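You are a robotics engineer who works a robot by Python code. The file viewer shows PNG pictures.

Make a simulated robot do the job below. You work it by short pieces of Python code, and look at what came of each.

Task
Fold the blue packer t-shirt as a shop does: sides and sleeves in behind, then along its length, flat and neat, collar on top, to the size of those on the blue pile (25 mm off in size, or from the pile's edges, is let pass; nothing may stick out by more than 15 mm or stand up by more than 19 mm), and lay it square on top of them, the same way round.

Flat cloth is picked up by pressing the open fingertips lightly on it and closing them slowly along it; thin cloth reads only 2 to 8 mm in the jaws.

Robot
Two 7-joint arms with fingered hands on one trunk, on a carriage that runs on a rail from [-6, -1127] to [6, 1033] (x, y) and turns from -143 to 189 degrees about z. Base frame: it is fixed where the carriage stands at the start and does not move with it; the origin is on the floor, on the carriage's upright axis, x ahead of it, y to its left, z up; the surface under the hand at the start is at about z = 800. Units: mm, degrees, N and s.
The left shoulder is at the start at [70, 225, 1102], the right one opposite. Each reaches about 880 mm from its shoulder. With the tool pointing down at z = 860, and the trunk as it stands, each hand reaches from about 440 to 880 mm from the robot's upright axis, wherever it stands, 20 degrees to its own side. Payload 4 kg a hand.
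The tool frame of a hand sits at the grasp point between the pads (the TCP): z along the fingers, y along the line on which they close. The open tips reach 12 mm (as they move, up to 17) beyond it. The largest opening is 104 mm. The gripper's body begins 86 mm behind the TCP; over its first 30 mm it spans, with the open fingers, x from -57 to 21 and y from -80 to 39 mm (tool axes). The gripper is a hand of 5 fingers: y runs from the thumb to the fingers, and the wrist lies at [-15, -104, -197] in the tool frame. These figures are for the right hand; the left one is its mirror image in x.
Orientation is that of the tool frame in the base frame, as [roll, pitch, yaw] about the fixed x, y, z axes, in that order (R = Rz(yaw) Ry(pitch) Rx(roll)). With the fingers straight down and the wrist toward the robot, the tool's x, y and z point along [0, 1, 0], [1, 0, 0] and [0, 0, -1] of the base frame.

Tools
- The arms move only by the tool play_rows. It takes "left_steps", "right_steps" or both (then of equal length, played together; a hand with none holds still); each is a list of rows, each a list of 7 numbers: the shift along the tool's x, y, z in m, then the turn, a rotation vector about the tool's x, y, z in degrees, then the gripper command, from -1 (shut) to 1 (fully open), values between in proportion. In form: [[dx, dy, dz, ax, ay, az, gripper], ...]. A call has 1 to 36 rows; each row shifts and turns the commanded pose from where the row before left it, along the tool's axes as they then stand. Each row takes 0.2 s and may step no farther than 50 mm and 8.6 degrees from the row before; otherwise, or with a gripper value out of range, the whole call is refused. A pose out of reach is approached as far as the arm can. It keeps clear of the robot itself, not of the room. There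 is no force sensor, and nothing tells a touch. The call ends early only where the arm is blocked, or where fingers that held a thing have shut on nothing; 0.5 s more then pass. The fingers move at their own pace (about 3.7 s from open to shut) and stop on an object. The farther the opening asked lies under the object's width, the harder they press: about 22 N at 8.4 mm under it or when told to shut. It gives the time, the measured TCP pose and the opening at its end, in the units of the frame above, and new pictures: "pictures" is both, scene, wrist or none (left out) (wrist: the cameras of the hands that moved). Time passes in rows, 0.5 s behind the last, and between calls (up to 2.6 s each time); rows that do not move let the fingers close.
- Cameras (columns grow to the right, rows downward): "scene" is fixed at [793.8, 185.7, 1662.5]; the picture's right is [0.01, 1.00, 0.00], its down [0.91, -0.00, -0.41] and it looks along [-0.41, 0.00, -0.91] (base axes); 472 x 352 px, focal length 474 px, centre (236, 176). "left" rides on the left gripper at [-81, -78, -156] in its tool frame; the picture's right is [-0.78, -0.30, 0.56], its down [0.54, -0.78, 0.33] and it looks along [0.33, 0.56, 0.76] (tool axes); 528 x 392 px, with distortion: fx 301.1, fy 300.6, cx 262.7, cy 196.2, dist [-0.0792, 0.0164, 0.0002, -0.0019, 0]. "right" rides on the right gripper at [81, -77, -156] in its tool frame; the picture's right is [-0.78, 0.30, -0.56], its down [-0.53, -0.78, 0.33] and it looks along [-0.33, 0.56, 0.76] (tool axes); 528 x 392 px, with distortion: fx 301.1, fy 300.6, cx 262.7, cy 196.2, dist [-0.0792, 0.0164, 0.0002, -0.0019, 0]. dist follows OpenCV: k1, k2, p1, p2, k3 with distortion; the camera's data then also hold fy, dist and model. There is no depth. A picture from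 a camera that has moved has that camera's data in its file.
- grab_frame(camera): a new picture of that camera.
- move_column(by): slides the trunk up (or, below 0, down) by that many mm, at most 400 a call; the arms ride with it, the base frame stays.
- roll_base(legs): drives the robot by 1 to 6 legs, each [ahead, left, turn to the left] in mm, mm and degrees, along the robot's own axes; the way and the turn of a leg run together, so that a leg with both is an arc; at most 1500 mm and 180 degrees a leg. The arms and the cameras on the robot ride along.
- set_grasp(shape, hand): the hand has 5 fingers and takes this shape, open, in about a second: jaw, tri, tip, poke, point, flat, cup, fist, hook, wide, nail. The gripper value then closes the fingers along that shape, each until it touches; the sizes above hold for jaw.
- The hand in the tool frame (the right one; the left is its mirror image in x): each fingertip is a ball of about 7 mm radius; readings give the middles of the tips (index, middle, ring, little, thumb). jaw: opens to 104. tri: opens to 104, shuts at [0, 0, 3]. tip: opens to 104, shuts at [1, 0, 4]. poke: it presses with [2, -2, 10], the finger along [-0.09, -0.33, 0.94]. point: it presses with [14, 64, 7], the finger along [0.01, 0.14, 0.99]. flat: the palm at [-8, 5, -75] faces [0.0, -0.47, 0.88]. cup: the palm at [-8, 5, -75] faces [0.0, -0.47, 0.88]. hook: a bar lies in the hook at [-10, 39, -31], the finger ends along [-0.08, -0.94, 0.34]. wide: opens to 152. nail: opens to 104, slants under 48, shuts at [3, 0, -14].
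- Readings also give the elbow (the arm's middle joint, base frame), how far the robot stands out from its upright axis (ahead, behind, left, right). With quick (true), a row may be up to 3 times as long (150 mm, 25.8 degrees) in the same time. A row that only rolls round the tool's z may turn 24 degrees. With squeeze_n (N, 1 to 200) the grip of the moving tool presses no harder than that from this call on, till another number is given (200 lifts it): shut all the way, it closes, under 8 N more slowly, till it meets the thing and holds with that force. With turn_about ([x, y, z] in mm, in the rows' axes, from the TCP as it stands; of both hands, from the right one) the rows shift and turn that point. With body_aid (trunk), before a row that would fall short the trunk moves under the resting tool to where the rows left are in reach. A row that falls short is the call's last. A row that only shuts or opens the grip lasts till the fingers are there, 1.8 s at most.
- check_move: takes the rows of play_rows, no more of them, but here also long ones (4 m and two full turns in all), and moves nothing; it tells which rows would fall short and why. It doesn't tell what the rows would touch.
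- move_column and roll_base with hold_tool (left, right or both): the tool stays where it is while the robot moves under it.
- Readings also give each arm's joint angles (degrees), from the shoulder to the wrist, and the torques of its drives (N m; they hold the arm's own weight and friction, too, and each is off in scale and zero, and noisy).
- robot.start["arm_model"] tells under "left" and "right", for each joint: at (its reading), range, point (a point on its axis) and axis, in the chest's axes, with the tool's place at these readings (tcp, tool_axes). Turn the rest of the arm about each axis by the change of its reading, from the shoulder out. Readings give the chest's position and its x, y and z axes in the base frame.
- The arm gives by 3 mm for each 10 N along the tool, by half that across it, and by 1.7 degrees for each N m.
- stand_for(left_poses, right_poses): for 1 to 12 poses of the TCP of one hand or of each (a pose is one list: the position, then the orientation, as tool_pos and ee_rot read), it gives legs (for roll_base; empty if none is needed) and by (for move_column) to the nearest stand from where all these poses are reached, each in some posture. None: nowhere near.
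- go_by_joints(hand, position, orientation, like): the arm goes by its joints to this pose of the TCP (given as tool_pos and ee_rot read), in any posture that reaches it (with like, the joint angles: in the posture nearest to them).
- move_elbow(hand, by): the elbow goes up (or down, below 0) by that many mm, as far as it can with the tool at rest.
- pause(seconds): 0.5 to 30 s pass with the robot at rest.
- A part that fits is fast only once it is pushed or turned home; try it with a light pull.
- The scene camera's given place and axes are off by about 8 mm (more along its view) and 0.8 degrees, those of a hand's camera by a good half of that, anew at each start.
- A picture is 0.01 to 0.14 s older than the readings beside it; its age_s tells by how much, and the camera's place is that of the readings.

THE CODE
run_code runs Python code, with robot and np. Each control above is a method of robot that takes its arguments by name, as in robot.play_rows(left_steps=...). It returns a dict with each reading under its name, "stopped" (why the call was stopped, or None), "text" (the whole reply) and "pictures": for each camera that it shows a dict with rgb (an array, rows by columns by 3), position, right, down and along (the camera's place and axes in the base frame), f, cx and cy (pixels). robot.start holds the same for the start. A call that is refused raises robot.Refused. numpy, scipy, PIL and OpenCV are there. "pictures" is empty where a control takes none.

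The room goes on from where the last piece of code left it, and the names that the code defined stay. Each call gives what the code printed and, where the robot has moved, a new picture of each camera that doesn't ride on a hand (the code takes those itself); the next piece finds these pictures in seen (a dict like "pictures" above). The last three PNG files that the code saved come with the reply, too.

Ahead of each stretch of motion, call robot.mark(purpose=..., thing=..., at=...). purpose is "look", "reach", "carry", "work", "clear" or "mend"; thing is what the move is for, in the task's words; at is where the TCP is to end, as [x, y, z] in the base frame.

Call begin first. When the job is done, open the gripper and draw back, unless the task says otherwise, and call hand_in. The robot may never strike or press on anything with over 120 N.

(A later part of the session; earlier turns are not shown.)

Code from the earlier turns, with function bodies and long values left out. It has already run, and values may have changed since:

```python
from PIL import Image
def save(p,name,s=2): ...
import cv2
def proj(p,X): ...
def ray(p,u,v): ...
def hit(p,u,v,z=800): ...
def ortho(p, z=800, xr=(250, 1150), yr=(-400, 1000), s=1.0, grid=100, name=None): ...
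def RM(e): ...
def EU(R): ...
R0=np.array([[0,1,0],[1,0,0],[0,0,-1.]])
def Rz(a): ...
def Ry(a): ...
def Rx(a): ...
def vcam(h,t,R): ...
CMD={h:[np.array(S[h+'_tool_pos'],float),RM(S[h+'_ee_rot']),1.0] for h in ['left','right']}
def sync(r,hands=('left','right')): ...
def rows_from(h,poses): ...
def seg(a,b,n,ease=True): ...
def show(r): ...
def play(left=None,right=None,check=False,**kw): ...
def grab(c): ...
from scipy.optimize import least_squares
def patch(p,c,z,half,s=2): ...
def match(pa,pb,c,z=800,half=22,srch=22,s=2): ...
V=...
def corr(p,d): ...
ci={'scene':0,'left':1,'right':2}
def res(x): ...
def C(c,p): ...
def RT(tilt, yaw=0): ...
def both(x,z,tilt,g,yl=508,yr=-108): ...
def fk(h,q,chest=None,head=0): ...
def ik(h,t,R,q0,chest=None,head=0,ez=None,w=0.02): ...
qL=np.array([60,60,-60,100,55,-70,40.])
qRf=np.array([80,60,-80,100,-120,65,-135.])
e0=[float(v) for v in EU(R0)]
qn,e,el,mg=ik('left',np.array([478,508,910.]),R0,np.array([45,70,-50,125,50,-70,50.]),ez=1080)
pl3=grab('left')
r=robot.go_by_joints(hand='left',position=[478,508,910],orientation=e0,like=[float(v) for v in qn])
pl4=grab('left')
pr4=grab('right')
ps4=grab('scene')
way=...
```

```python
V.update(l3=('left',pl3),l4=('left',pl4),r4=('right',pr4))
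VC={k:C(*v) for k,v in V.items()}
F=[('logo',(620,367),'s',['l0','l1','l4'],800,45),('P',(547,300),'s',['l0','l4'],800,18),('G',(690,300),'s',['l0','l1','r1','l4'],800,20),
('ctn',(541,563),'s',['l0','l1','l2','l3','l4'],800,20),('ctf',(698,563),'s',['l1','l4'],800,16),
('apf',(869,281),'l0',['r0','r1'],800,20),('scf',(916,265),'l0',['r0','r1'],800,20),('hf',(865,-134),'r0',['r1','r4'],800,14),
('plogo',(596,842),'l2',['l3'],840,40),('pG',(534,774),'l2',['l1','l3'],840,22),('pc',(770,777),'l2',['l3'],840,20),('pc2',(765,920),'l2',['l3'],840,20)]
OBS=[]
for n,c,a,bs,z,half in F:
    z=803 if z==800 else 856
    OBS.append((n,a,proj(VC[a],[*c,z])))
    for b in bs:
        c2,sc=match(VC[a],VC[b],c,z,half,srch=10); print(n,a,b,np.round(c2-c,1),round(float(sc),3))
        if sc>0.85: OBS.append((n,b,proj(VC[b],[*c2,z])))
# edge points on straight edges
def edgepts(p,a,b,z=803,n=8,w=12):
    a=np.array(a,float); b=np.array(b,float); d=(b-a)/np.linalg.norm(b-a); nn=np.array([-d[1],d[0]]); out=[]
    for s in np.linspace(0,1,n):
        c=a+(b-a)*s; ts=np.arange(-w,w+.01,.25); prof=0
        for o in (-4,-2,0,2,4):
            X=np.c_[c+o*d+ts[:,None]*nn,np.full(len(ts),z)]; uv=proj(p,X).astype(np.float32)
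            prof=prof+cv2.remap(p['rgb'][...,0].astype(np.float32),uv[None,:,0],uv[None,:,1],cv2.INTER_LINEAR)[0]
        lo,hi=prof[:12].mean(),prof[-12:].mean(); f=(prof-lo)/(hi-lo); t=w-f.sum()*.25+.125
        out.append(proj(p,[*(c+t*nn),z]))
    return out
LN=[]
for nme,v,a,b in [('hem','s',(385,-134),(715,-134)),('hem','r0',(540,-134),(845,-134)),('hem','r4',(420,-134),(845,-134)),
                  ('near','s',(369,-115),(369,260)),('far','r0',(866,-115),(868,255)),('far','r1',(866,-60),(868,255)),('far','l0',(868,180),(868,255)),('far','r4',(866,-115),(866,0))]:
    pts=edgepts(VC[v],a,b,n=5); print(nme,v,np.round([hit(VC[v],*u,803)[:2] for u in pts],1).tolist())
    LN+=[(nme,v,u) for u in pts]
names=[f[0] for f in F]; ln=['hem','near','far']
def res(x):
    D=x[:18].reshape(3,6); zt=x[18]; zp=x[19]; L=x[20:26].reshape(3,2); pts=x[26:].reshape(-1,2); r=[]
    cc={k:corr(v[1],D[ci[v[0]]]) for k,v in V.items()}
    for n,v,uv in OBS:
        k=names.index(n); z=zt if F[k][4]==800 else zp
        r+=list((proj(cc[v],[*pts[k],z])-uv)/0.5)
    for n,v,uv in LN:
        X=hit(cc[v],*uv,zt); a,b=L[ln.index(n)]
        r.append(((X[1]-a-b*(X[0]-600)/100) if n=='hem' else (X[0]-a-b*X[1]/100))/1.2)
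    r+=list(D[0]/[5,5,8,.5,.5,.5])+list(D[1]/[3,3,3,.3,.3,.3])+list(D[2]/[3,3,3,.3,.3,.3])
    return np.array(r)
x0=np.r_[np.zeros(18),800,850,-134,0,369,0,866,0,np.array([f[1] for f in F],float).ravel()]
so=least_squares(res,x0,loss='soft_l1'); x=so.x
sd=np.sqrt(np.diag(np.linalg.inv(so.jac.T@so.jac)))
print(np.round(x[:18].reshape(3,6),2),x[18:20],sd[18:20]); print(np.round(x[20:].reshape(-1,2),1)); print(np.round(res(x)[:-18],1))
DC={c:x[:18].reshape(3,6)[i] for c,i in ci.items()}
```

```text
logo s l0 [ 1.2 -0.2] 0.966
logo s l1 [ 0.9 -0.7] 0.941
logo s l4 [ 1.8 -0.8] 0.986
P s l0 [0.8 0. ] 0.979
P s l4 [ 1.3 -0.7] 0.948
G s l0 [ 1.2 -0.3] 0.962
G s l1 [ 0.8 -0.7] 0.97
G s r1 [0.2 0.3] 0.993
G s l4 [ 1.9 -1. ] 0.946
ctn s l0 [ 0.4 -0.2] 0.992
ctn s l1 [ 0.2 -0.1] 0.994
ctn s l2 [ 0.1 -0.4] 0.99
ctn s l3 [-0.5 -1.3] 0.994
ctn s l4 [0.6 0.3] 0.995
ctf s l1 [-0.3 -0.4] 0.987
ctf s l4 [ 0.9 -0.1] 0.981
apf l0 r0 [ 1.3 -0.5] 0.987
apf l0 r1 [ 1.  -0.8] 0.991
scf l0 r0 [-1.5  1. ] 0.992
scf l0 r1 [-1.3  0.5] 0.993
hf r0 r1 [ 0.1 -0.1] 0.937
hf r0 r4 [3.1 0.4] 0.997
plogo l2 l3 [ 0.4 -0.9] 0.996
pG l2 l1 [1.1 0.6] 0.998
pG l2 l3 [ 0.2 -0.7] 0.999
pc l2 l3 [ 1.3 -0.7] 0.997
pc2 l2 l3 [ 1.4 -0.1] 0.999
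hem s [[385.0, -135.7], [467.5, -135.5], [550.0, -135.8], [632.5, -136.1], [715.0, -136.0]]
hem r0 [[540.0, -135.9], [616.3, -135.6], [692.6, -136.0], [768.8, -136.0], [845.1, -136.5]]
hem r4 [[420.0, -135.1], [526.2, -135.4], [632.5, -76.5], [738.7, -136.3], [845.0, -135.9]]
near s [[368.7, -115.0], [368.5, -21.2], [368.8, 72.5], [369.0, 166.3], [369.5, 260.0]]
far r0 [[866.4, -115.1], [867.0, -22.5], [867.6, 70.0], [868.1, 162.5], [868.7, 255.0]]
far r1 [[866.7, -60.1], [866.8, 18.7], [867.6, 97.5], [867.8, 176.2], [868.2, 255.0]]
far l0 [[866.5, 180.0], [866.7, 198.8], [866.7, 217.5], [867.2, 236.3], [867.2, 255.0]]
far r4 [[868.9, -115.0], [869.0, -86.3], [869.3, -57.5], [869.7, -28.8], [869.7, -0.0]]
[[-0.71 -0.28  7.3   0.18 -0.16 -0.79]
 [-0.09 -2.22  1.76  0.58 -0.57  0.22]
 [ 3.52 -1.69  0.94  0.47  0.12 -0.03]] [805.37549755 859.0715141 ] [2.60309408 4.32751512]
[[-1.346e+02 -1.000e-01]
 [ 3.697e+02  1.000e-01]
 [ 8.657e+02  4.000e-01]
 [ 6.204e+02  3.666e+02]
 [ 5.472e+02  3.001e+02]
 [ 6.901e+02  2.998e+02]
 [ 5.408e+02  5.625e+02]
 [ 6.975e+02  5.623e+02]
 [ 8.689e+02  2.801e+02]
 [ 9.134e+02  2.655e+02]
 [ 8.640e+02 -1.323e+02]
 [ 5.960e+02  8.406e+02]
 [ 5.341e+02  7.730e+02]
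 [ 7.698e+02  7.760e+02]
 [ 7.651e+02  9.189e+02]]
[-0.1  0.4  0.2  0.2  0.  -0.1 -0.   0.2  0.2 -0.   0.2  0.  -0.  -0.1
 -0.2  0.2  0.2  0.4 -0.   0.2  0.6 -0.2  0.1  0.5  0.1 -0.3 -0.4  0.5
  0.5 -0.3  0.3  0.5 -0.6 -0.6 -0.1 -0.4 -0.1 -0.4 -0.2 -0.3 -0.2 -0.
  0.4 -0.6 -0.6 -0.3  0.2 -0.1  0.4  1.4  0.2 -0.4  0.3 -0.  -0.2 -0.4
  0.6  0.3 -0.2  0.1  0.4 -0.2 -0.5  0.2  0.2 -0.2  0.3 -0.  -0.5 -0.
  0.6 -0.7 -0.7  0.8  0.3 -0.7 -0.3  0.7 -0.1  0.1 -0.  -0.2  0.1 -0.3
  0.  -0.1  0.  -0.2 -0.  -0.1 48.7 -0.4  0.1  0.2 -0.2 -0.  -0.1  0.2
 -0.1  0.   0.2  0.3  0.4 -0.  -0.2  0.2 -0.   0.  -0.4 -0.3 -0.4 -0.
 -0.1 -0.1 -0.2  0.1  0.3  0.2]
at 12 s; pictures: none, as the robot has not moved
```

```python
def go2(a,b,n,ease=True,**kw):
    return play(left=seg(CMD['left'],a,n,ease),right=seg(CMD['right'],b,n,ease),**kw)
def tips(r):
    for h in ['left','right']:
        T=np.array(r[h+'_fingertips']); R=RM(r[h+'_ee_rot']); W=T@R.T+np.array(r[h+'_tool_pos'])
        print(h,'tips',T.tolist(),'z',np.round(W[:,2]-7,1))
robot.mark(purpose='reach',thing='blue packer t-shirt, near fold line at hem and shoulder',at=[479,-108,820])
r=go2(*both(479,828,0,0.0,yl=509,yr=-109),11); tips(r)
```

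```text
t 14.9 stopped None
left [478.7, 509.3, 828.0] [-180.0, 0.0, 89.7] w 49.7 cmd [479. 509. 828.] q [21.6, 69.6, -40.0, 123.1, 36.4, -61.7, 52.3] tau [7.61, 14.01, 4.68, 1.61, -0.26, 0.48, -0.09] elb [135.0, 736.0, 1052.0]
right [478.5, -109.7, 828.1] [179.9, 0.0, 90.0] w 49.7 cmd [ 479. -109.  828.] q [22.2, 68.2, -40.4, 123.4, 35.5, -63.2, 52.7] tau [8.47, 9.62, 5.97, 4.27, -0.48, 0.52, 0.05] elb [136.0, -339.0, 1045.0]
base [2.4, 199.0, 0.1] [1.0, 196.7, 1167.5]
left tips [[-6.2, 31.2, 4.6], [10.7, 31.7, 3.8], [26.8, 33.5, -0.7], [42.8, 36.0, -11.8], [0.2, -32.4, 3.2]] z [816.4 817.2 821.7 832.8 817.8]
right tips [[5.7, 30.9, 4.8], [-10.8, 31.7, 4.1], [-27.1, 34.2, -0.1], [-42.5, 35.0, -12.8], [-0.3, -31.7, 3.3]] z [816.4 817.1 821.3 834.  817.7]
at 15 s; pictures: scene
```

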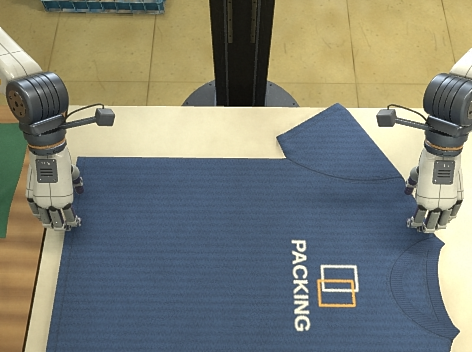

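```python
def jac(h,q):
    T0=fk(h,q)[0]; return np.stack([(fk(h,np.array(q)+np.eye(7)[i]*0.1)[0]-T0)/np.radians(0.1)/1000 for i in range(7)],1)
def tau(n=6):
    out={'left':[],'right':[]}
    for i in range(n):
        r=robot.grab_frame(camera='scene')
        if 'left_joint torques' not in r: return None
        for h in out: out[h].append(r[h+'_joint torques'])
    return {h:np.mean(v,0) for h,v in out.items()}
t0=tau(); print(t0)
print(np.round(jac('left',r['left_joint angles'])[2],3))
for z in (819,815):
    r=go2(*both(479,z,0,0.0,yl=509,yr=-109),2); tips(r); print(tau())
```

```text
None
[ 0.407  0.083  0.37   0.167 -0.062  0.073  0.009]
t 15.7 stopped None
left [478.7, 509.2, 818.9] [-179.9, 0.0, 89.7] w 51.8 cmd [479. 509. 819.] q [20.8, 69.0, -40.4, 122.3, 35.2, -60.8, 52.5] tau [7.34, 13.33, 4.53, 1.51, -0.34, 0.54, -0.08] elb [134.0, 734.0, 1048.0]
right [478.6, -109.6, 819.0] [179.9, 0.0, 90.0] w 51.5 cmd [ 479. -109.  819.] q [21.4, 67.6, -40.8, 122.6, 34.2, -62.3, 52.9] tau [8.35, 9.46, 5.85, 3.69, -0.61, 0.42, 0.04] elb [136.0, -338.0, 1041.0]
base [2.4, 199.0, 0.1] [1.0, 196.7, 1167.5]
left tips [[-6.1, 33.0, 3.1], [11.1, 32.9, 3.9], [26.8, 33.5, -0.7], [42.8, 36.0, -11.8], [-0.5, -34.1, 3.2]] z [808.7 807.9 812.5 823.6 808.8]
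right tips [[6.3, 33.4, 3.6], [-10.8, 32.6, 4.6], [-27.1, 34.2, -0.1], [-42.5, 35.0, -12.8], [1.1, -34.1, 3.3]] z [808.5 807.5 812.2 824.9 808.6]
None
t 16.5 stopped None
left [478.8, 509.2, 815.5] [-180.0, 0.0, 89.7] w 51.8 cmd [479. 509. 815.] q [20.5, 68.8, -40.6, 122.0, 34.7, -60.5, 52.6] tau [7.21, 13.3, 4.49, 1.44, -0.35, 0.56, -0.13] elb [134.0, 734.0, 1046.0]
right [478.4, -109.6, 815.2] [179.9, 0.0, 90.0] w 51.5 cmd [ 479. -109.  815.] q [21.0, 67.4, -41.0, 122.3, 33.7, -61.9, 53.0] tau [7.85, 9.0, 5.62, 3.99, -0.54, 0.5, 0.04] elb [135.0, -337.0, 1039.0]
base [2.4, 199.0, 0.1] [0.9, 196.7, 1167.5]
left tips [[-6.1, 33.0, 3.1], [11.1, 32.9, 3.9], [26.8, 33.5, -0.7], [42.8, 36.0, -11.8], [-0.5, -34.1, 3.2]] z [805.4 804.6 809.2 820.3 805.3]
right tips [[6.3, 33.4, 3.6], [-10.8, 32.6, 4.6], [-27.1, 34.2, -0.1], [-42.5, 35.0, -12.8], [1.1, -34.1, 3.3]] z [804.7 803.7 808.4 821.1 804.8]
None
at 17 s; pictures: scene
```

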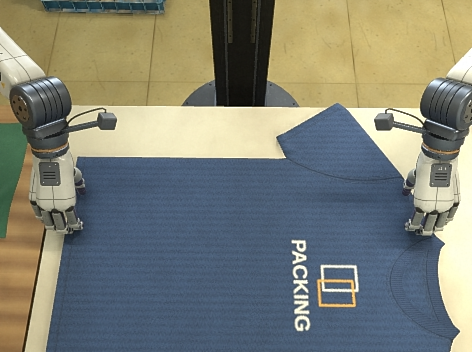

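```python
r=go2(*both(479,812,0,0.0,yl=509,yr=-109),1); tips(r)
```

```text
t 16.9 stopped None
left [478.9, 509.2, 814.1] [179.9, 0.0, 89.7] w 51.8 cmd [479. 509. 812.] q [20.3, 68.6, -40.6, 121.8, 34.3, -60.2, 52.7] tau [6.36, 12.81, 3.84, 1.06, -0.18, 0.34, -0.1] elb [134.0, 733.0, 1045.0]
right [479.2, -109.6, 813.6] [179.9, 0.0, 90.0] w 51.8 cmd [ 479. -109.  812.] q [21.0, 67.1, -41.0, 122.0, 33.5, -61.7, 52.9] tau [6.8, 9.03, 5.08, 2.85, -0.46, 0.38, 0.03] elb [136.0, -337.0, 1038.0]
base [2.4, 199.0, 0.1] [0.5, 196.7, 1167.5]
left tips [[-6.1, 33.0, 3.1], [11.1, 32.9, 3.9], [26.8, 33.5, -0.7], [42.8, 36.0, -11.8], [-0.5, -34.1, 3.2]] z [804.1 803.3 807.9 819.  803.8]
right tips [[6.3, 33.4, 3.6], [-10.8, 32.6, 4.6], [-27.1, 34.2, -0.1], [-42.5, 35.0, -12.8], [1.1, -34.1, 3.3]] z [803.1 802.1 806.8 819.5 803.2]
at 17 s; pictures: scene
```

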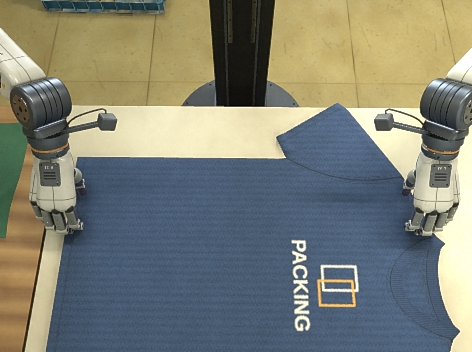

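```python
robot.mark(purpose='work',thing='blue packer t-shirt: pinch the near fold line',at=[479,-109,812])
L=[];Rr=[]
for g in list(np.linspace(0,-1,11)[1:])+[-1,-1,-1]:
    a,b=both(479,811,0,float(g),yl=509,yr=-109); L.append(a); Rr.append(b)
r=play(left=L,right=Rr); tips(r)
pl=grab('left'); pr=grab('right'); ps=grab('scene'); save(pl,'l.png'); save(pr,'r.png'); save(ps,'s.png',3)
```

```text
t 20.1 stopped None
left [479.6, 508.6, 813.8] [179.7, 0.0, 89.7] w 7.6 cmd [479. 509. 811.] q [20.3, 68.5, -40.6, 121.7, 34.2, -60.0, 52.7] tau [5.78, 13.48, 3.3, 0.79, -0.04, -0.12, -0.22] elb [134.0, 733.0, 1045.0]
right [478.9, -109.7, 813.2] [179.7, 0.0, 90.0] w 5.3 cmd [ 479. -109.  811.] q [20.8, 67.1, -41.0, 122.0, 33.2, -61.6, 53.0] tau [6.42, 9.87, 3.9, 3.18, -0.14, 0.03, -0.07] elb [135.0, -337.0, 1038.0]
base [2.4, 199.0, 0.1] [0.2, 196.4, 1167.5]
left tips [[-5.1, 10.8, 3.3], [11.6, 10.4, 2.8], [26.8, 6.7, 0.8], [42.8, 8.0, -12.3], [-1.0, -4.6, 0.0]] z [803.6 804.1 806.  819.1 806.8]
right tips [[7.4, 9.9, 3.7], [-11.3, 8.1, 2.9], [-26.2, 6.1, -0.5], [-43.6, 8.1, -11.7], [1.6, -3.4, 0.2]] z [802.6 803.3 806.7 817.9 806. ]
at 20 s; pictures: scene, l.png, r.png, s.png
```

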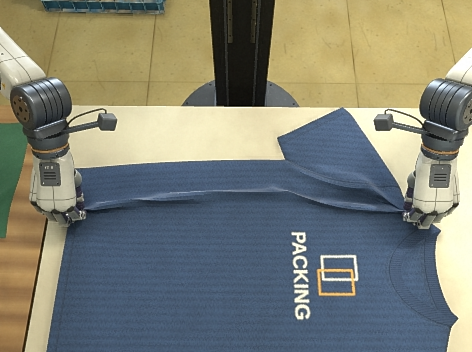

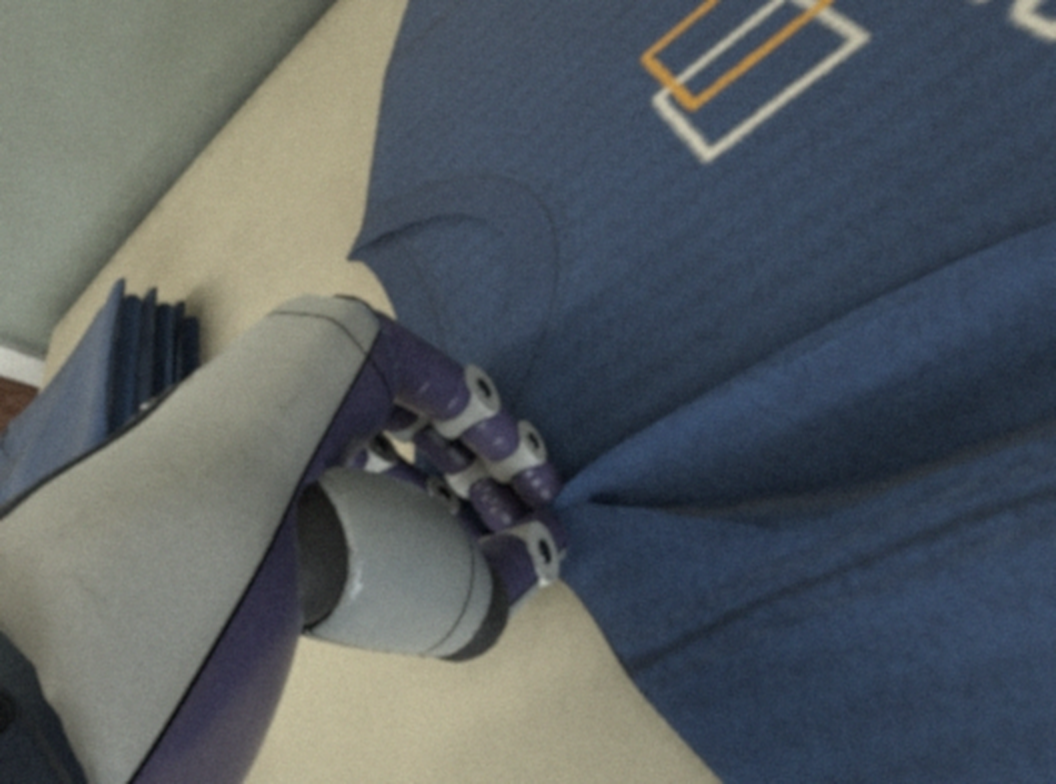

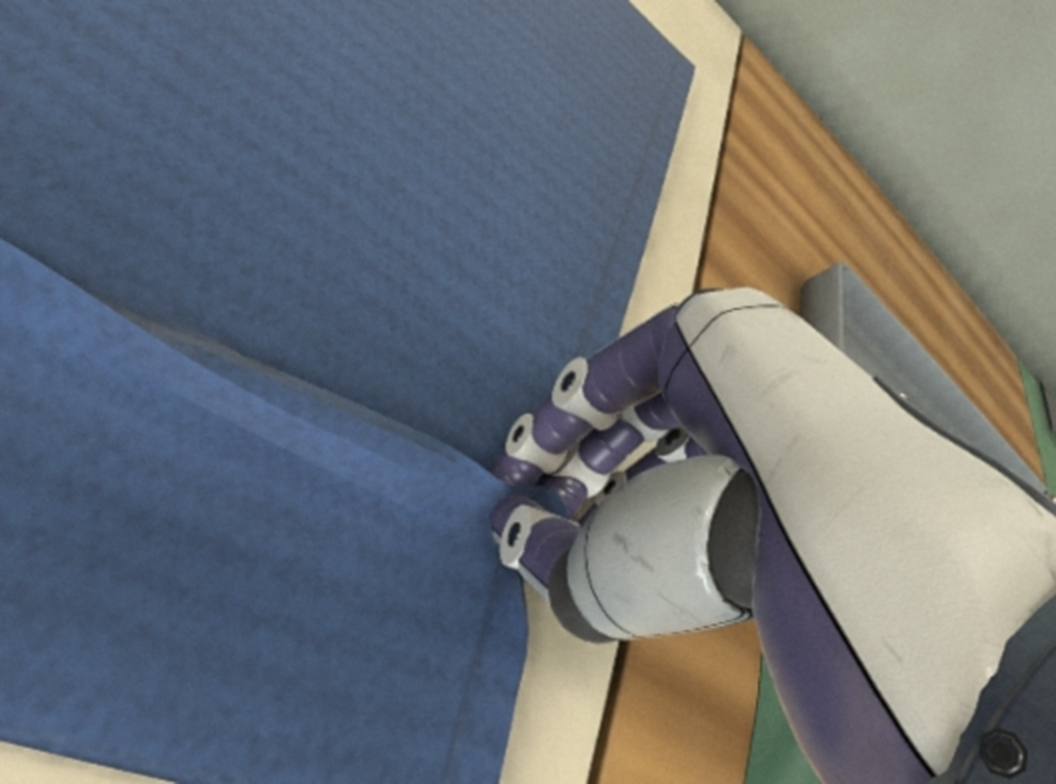

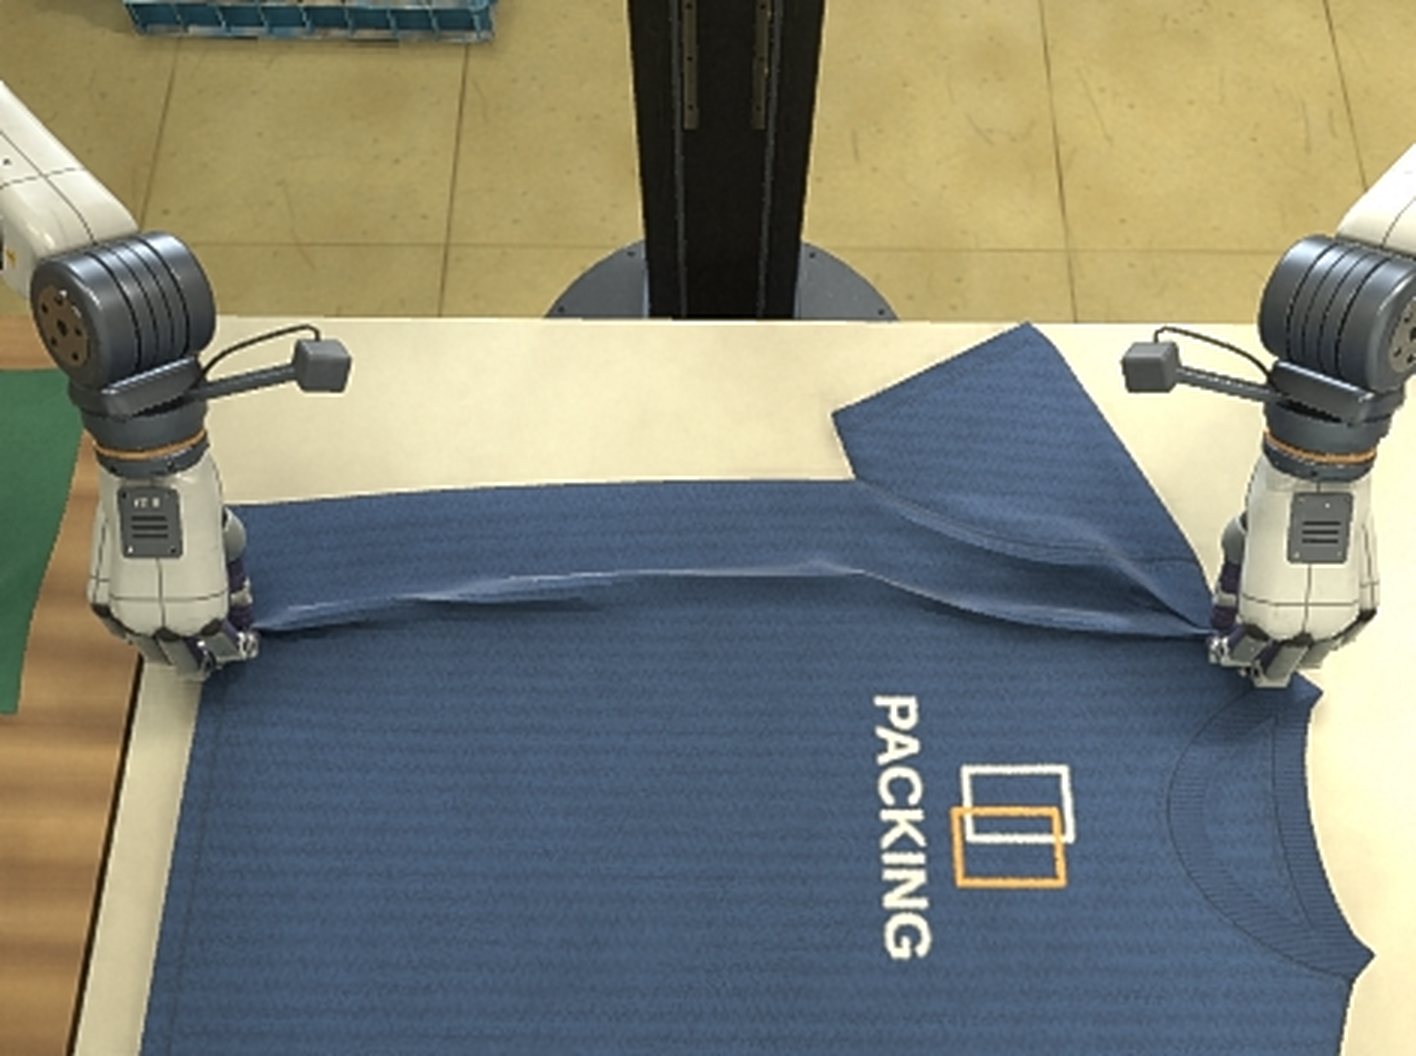

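```python
robot.mark(purpose='work',thing='blue packer t-shirt: fold the near side and sleeve in behind',at=[690,-111,1090])
def curve(pts,n):
    # pts: rows of numbers; smooth curve through them, evenly stepped with eased ends
    from scipy.interpolate import PchipInterpolator
    pts=np.array(pts,float); d=np.r_[0,np.cumsum(np.linalg.norm(np.diff(pts[:,:2],axis=0),axis=1)+1e-3)]
    s=np.arange(1,n+1)/n; s=0.5*s+0.5*(3*s*s-2*s**3)
    return PchipInterpolator(d/d[-1],pts)(s)
def run2(pts,n,**kw):
    c=curve(pts,n); w=[both(x,z,t,float(np.clip(g,-1,1)),yl,yr) for x,z,t,g,yl,yr in c]
    return play(left=[a for a,b in w],right=[b for a,b in w],**kw)
def look(s=2):
    global pl,pr,ps
    pl=grab('left'); pr=grab('right'); ps=grab('scene'); save(pl,'l.png'); save(pr,'r.png'); save(ps,'s.png',3)
r=run2([[479,811,0,-1,509,-109],[490,845,0,-1,510,-110],[570,950,0,-1,511,-111]],10); look()
```

```text
t 22.6 stopped None
left [570.1, 510.3, 950.4] [-179.9, 0.0, 89.7] w 6.0 cmd [570. 511. 950.] q [45.7, 58.1, -36.8, 110.7, 50.9, -80.1, 37.0] tau [11.17, 9.89, 5.02, 0.8, -0.39, 0.63, -0.18] elb [219.0, 704.0, 1046.0]
right [569.9, -110.7, 949.5] [-180.0, 0.0, 90.0] w 4.1 cmd [ 570. -111.  950.] q [46.0, 56.9, -37.1, 111.1, 49.8, -81.0, 37.9] tau [12.54, 6.87, 6.42, 3.23, -0.64, 0.65, 0.1] elb [222.0, -307.0, 1043.0]
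base [2.4, 199.0, 0.1] [1.5, 196.6, 1167.4]
at 24 s; pictures: scene, l.png, r.png, s.png
```

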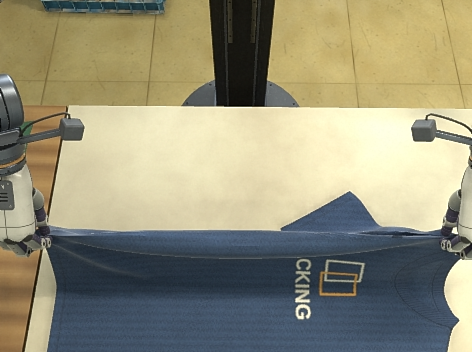

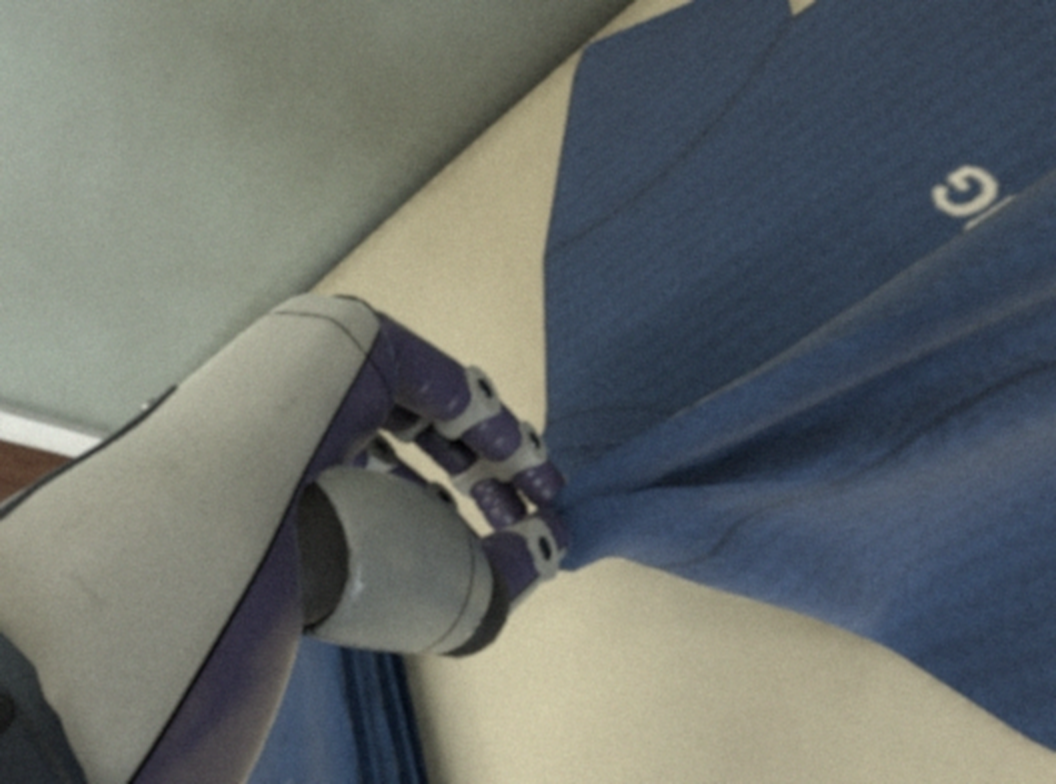

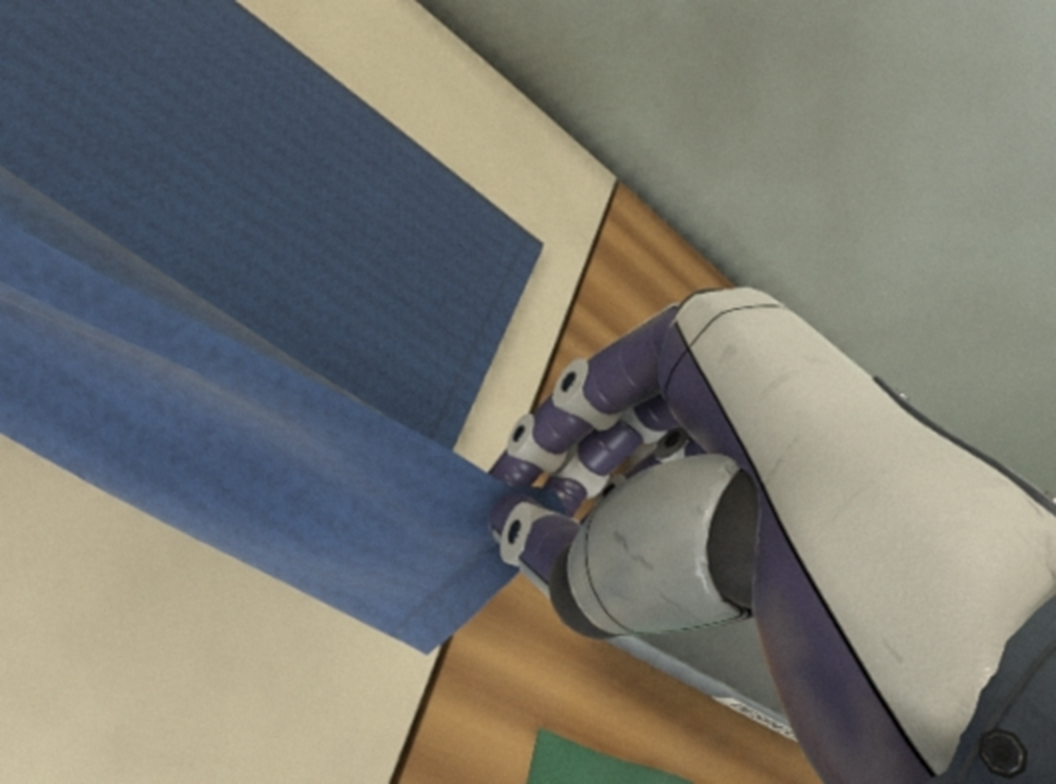

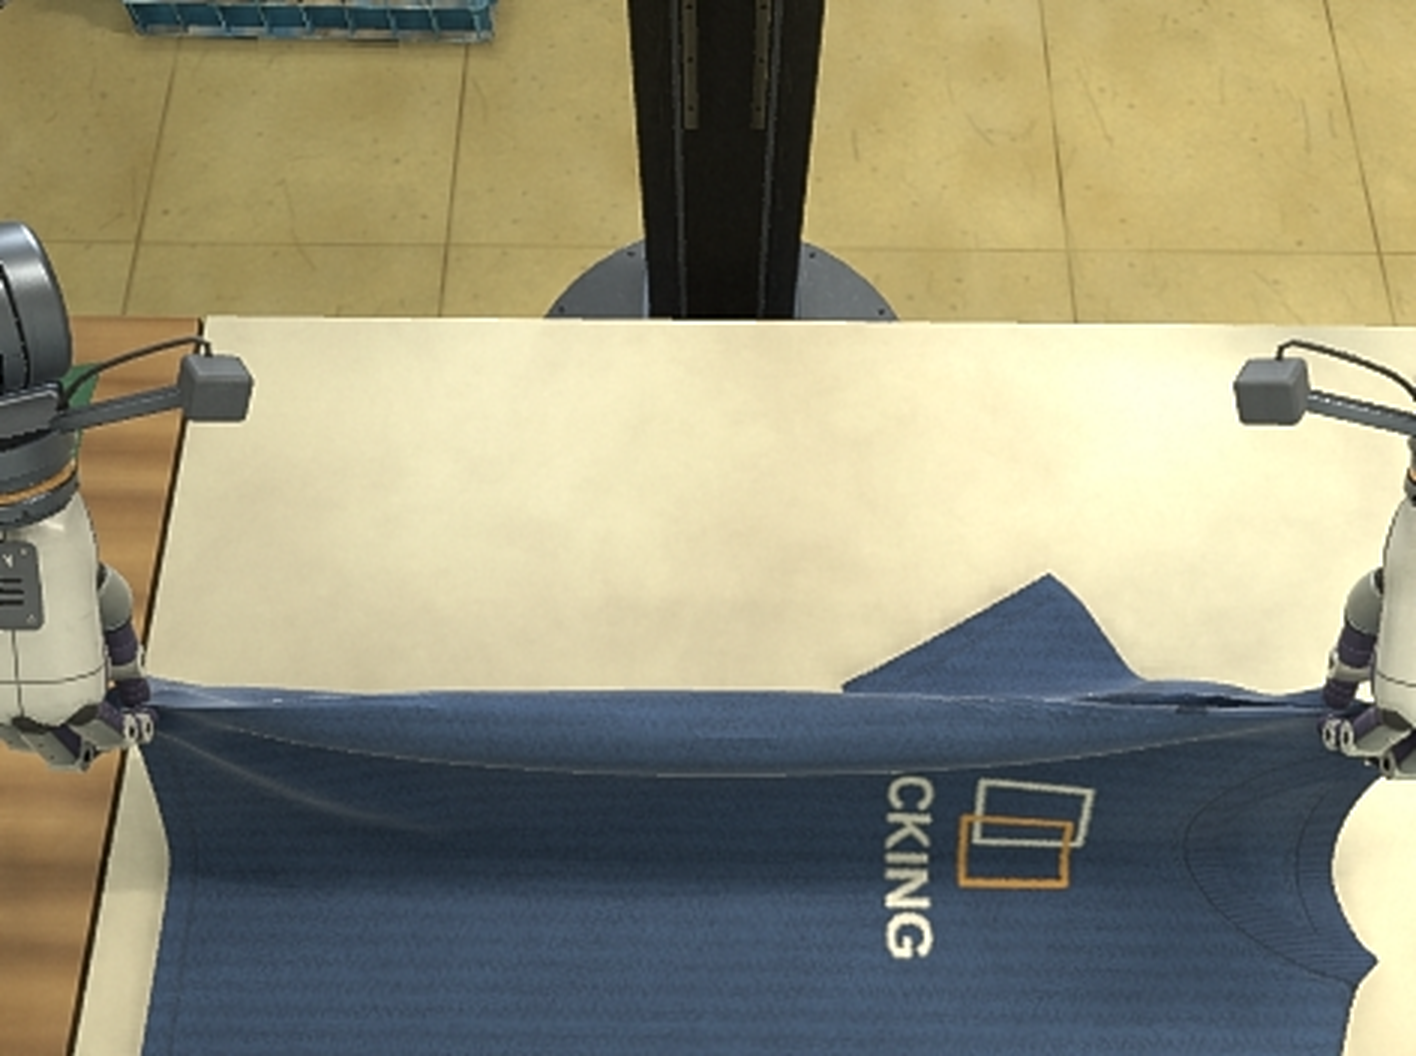

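```python
r=run2([[570,950,0,-1,511,-111],[690,1085,0,-1,513,-113]],9); look()
```

```text
t 26.1 stopped None
left [690.3, 512.4, 1085.1] [180.0, -0.1, 89.6] w 6.0 cmd [ 690.  513. 1085.] q [73.9, 39.4, -39.8, 78.1, 50.8, -90.4, 20.4] tau [16.25, 5.05, 4.24, 1.57, -0.25, 0.79, -0.13] elb [337.0, 627.0, 1107.0]
right [690.4, -113.3, 1084.9] [179.9, 0.0, 90.0] w 4.1 cmd [ 690. -113. 1085.] q [73.9, 38.5, -39.9, 78.4, 50.1, -90.6, 21.4] tau [18.02, 3.45, 5.18, 3.9, -0.44, 0.73, 0.0] elb [338.0, -231.0, 1106.0]
base [2.4, 199.0, 0.1] [1.0, 196.6, 1167.5]
at 27 s; pictures: scene, l.png, r.png, s.png
```

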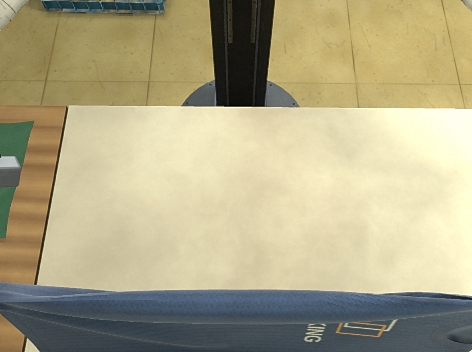

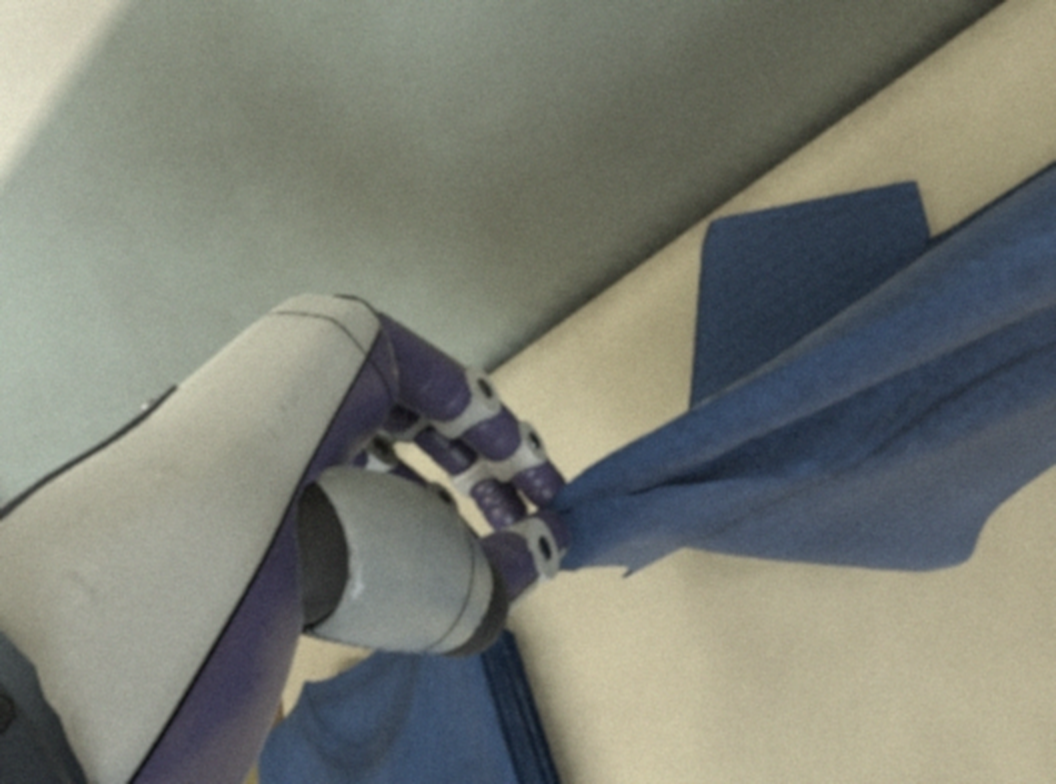

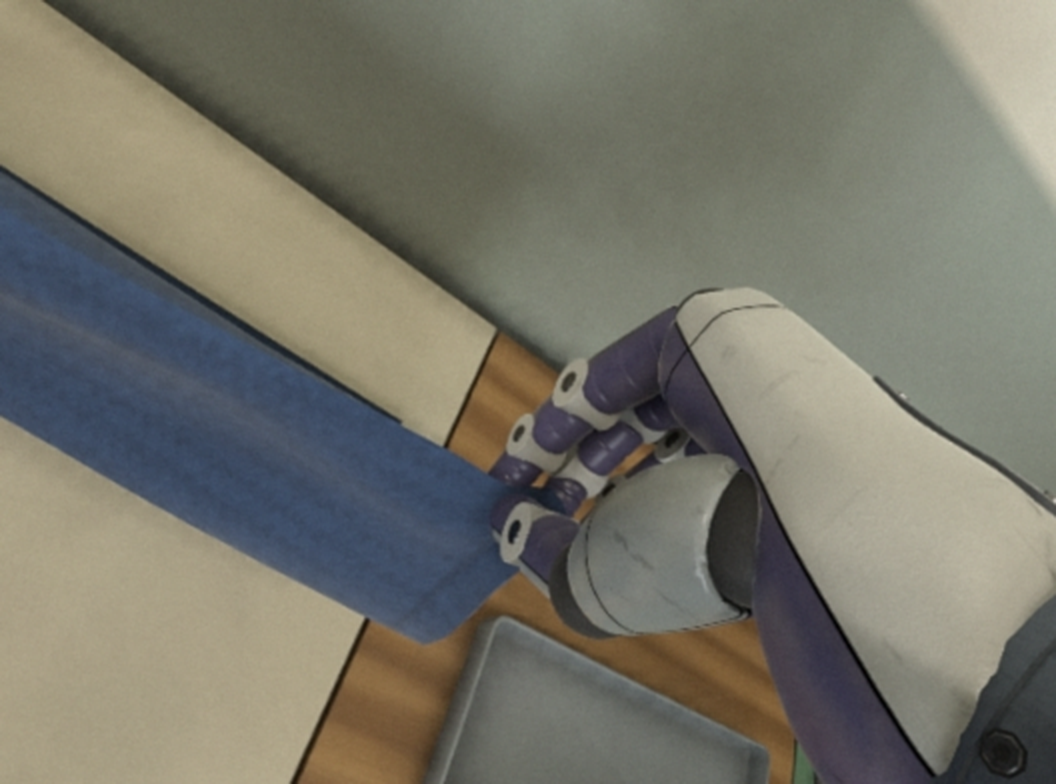

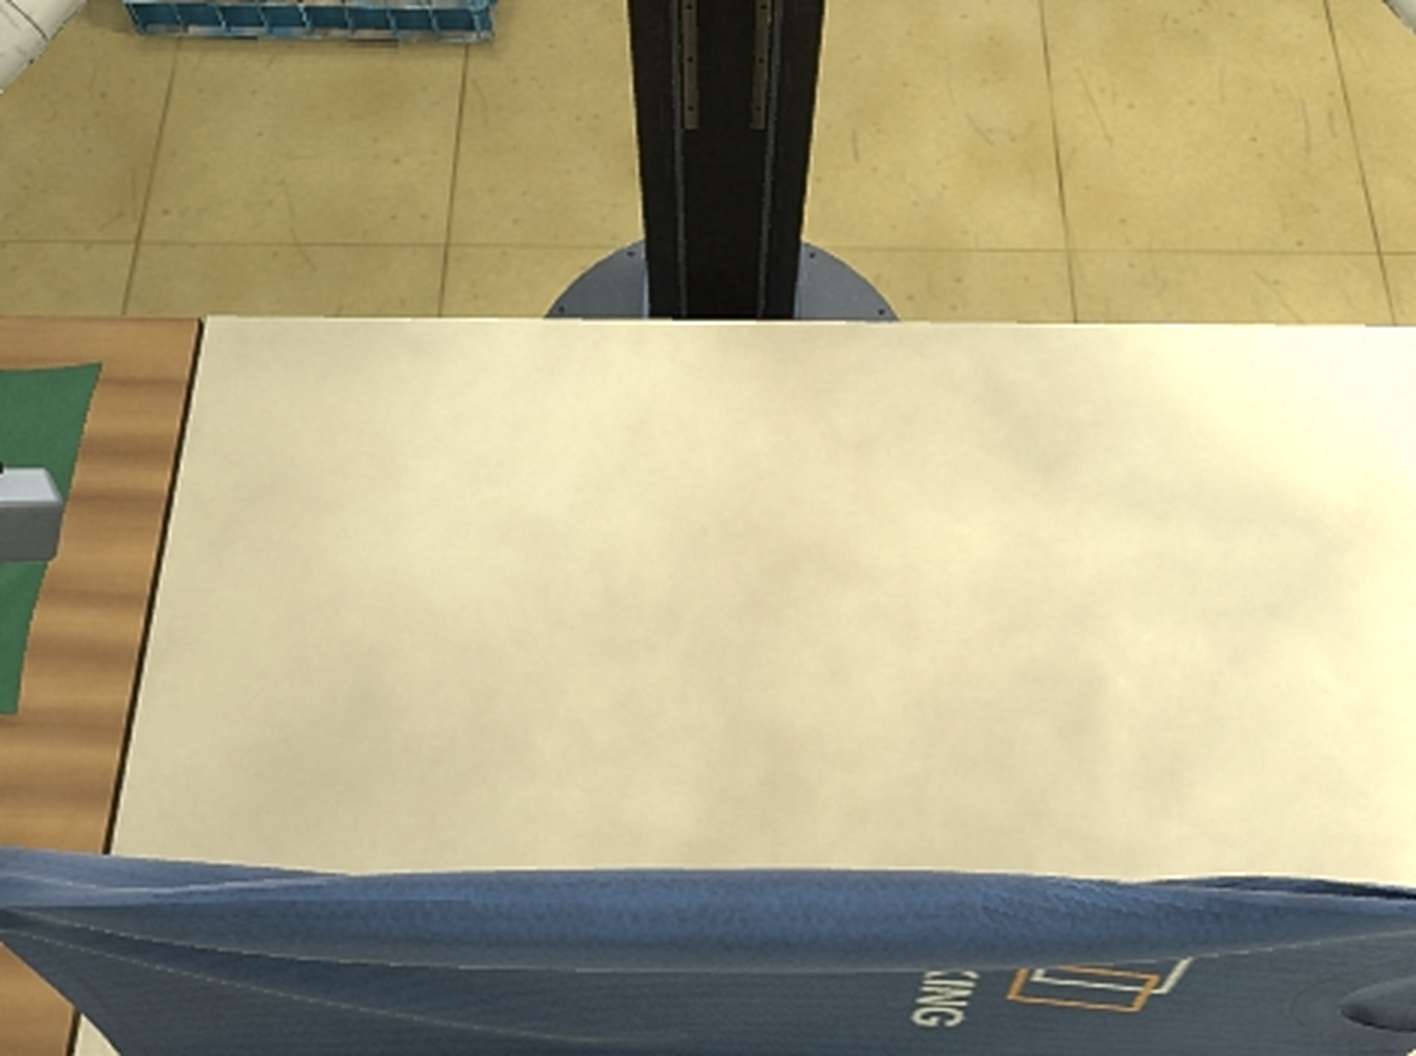

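```python
def enh(p,box,s,g=0.7,mx=200):
    im=Image.fromarray(p['rgb']).crop(box); im=im.point(lambda v:min(255,int(255*(v/mx)**g))); return im.resize((im.width*s,im.height*s),Image.BICUBIC)
enh(pl,(260,120,528,320),5).save('z.png')
c=C('left',pl)
for uv in [(965,562),(985,517),(630,575),(690,548)]:
    print(uv,[np.round(hit(c,uv[0]/2,uv[1]/2,z)).tolist() for z in (803,840,900,960,1020)])
print('far sleeve',hit(c,916/2,181/2,804),hit(c,709/2,221/2,804))
c=C('right',pr); print('far hem corner',hit(c,402/2,421/2,804))
print([np.round(hit(c,424/2,643/2,z)).tolist() for z in (940,960,980,1000)])
```

```text
(965, 562) [[653.0, 399.0, 803.0], [650.0, 402.0, 840.0], [645.0, 406.0, 900.0], [640.0, 410.0, 960.0], [635.0, 415.0, 1020.0]]
(985, 517) [[670.0, 375.0, 803.0], [666.0, 379.0, 840.0], [658.0, 387.0, 900.0], [651.0, 395.0, 960.0], [643.0, 403.0, 1020.0]]
(630, 575) [[744.0, 599.0, 803.0], [733.0, 585.0, 840.0], [716.0, 562.0, 900.0], [698.0, 539.0, 960.0], [681.0, 516.0, 1020.0]]
(690, 548) [[741.0, 547.0, 803.0], [730.0, 537.0, 840.0], [713.0, 521.0, 900.0], [696.0, 505.0, 960.0], [679.0, 489.0, 1020.0]]
far sleeve [894.35024608 263.14844307 804.        ] [982.27575749 398.04317375 804.        ]
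far hem corner [ 845.22964453 -130.74733925  804.        ]
[[672.0, -162.0, 940.0], [668.0, -154.0, 960.0], [664.0, -145.0, 980.0], [661.0, -137.0, 1000.0]]
at 27 s; pictures: z.png
```

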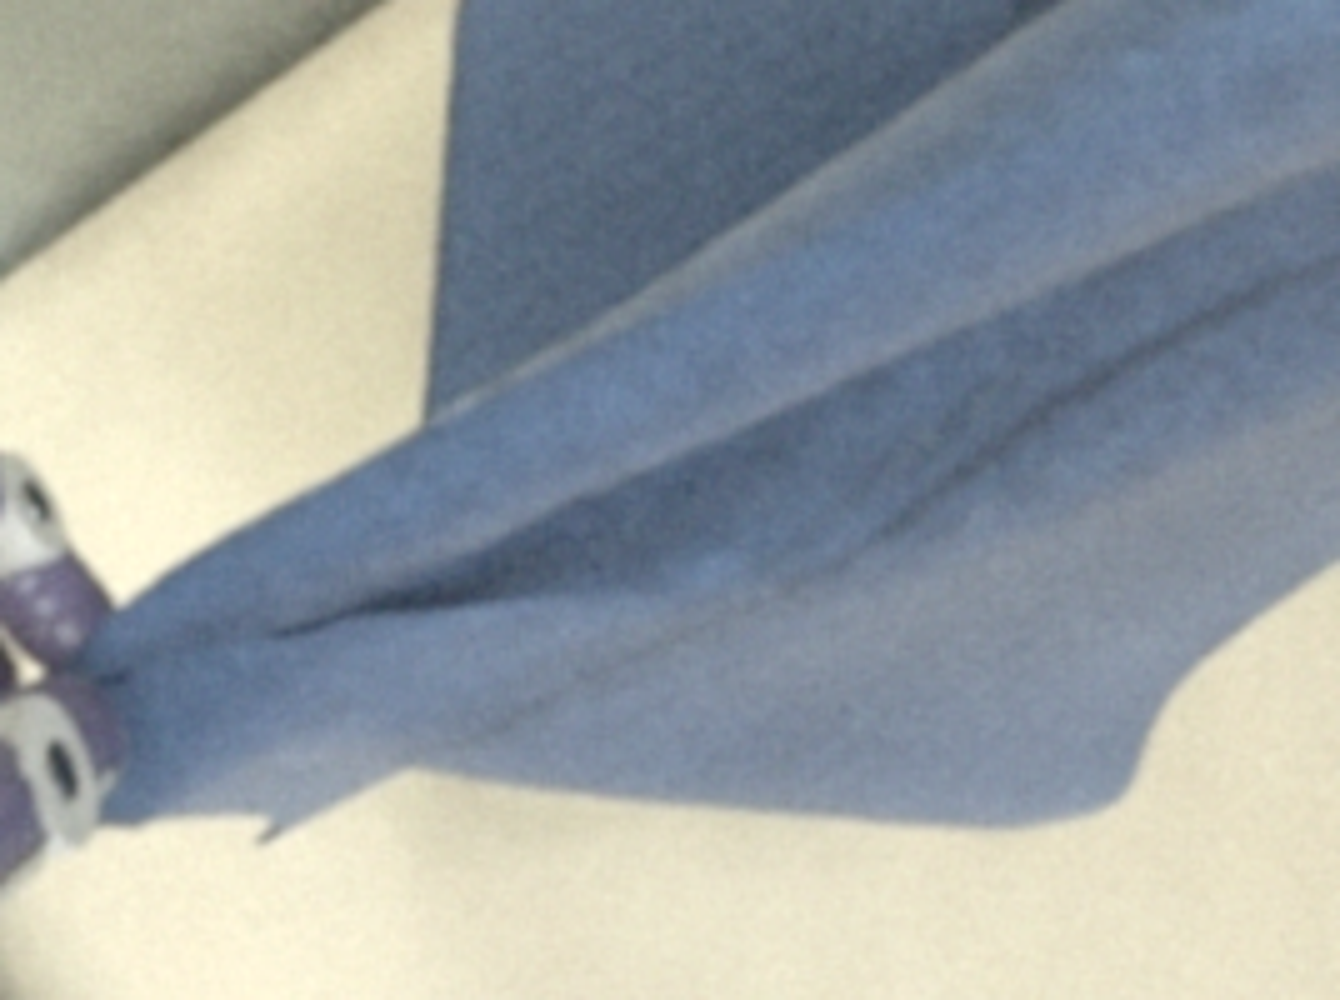

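```python
robot.mark(purpose='work',thing='blue packer t-shirt: lay the near side and sleeve in behind',at=[412,-113,824])
p1=[[690,1085,0,-1,513,-113],[720,1066,5,-1,513,-113],[718,1034,10,-1,513,-113],[672,1005,14,-1,513,-113],[630,972,17,-1,513,-113]]
p2=[[630,972,17,-1,513,-113],[562,907,23,-1,513,-113],[510,882,25,-1,513,-113],[460,858,25,-1,513,-113],[412,826,25,-1,513,-113]]
run2(p1+p2[1:],24,check=True)
r=run2(p1,12); look()
```

```text
every row is in reach
left fingertips at the last pose, as now bent (base frame): [[424.0, 507.0, 827.0], [424.0, 523.0, 827.0], [417.0, 541.0, 828.0], [413.0, 556.0, 840.0], [409.0, 512.0, 823.0]]
right fingertips at the last pose, as now bent (base frame): [[423.0, -107.0, 826.0], [419.0, -125.0, 826.0], [415.0, -141.0, 827.0], [412.0, -157.0, 839.0], [410.0, -112.0, 825.0]]
t 30.3 stopped None
left [629.9, 512.6, 972.1] [163.3, -0.2, 90.1] w 5.8 cmd [630. 513. 972.] q [43.4, 56.4, -35.7, 108.9, 37.8, -65.7, 39.2] tau [11.4, 10.98, 5.14, 1.41, -0.4, 0.64, -0.08] elb [220.0, 698.0, 1034.0]
right [629.3, -113.0, 971.6] [163.3, 0.1, 89.9] w 4.1 cmd [ 630. -113.  972.] q [43.8, 55.4, -36.3, 109.2, 37.0, -66.4, 39.9] tau [14.13, 6.57, 6.41, 2.86, -0.55, 0.56, -0.06] elb [222.0, -302.0, 1031.0]
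base [2.4, 199.0, 0.1] [1.1, 196.7, 1166.6]
at 31 s; pictures: scene, l.png, r.png, s.png
```

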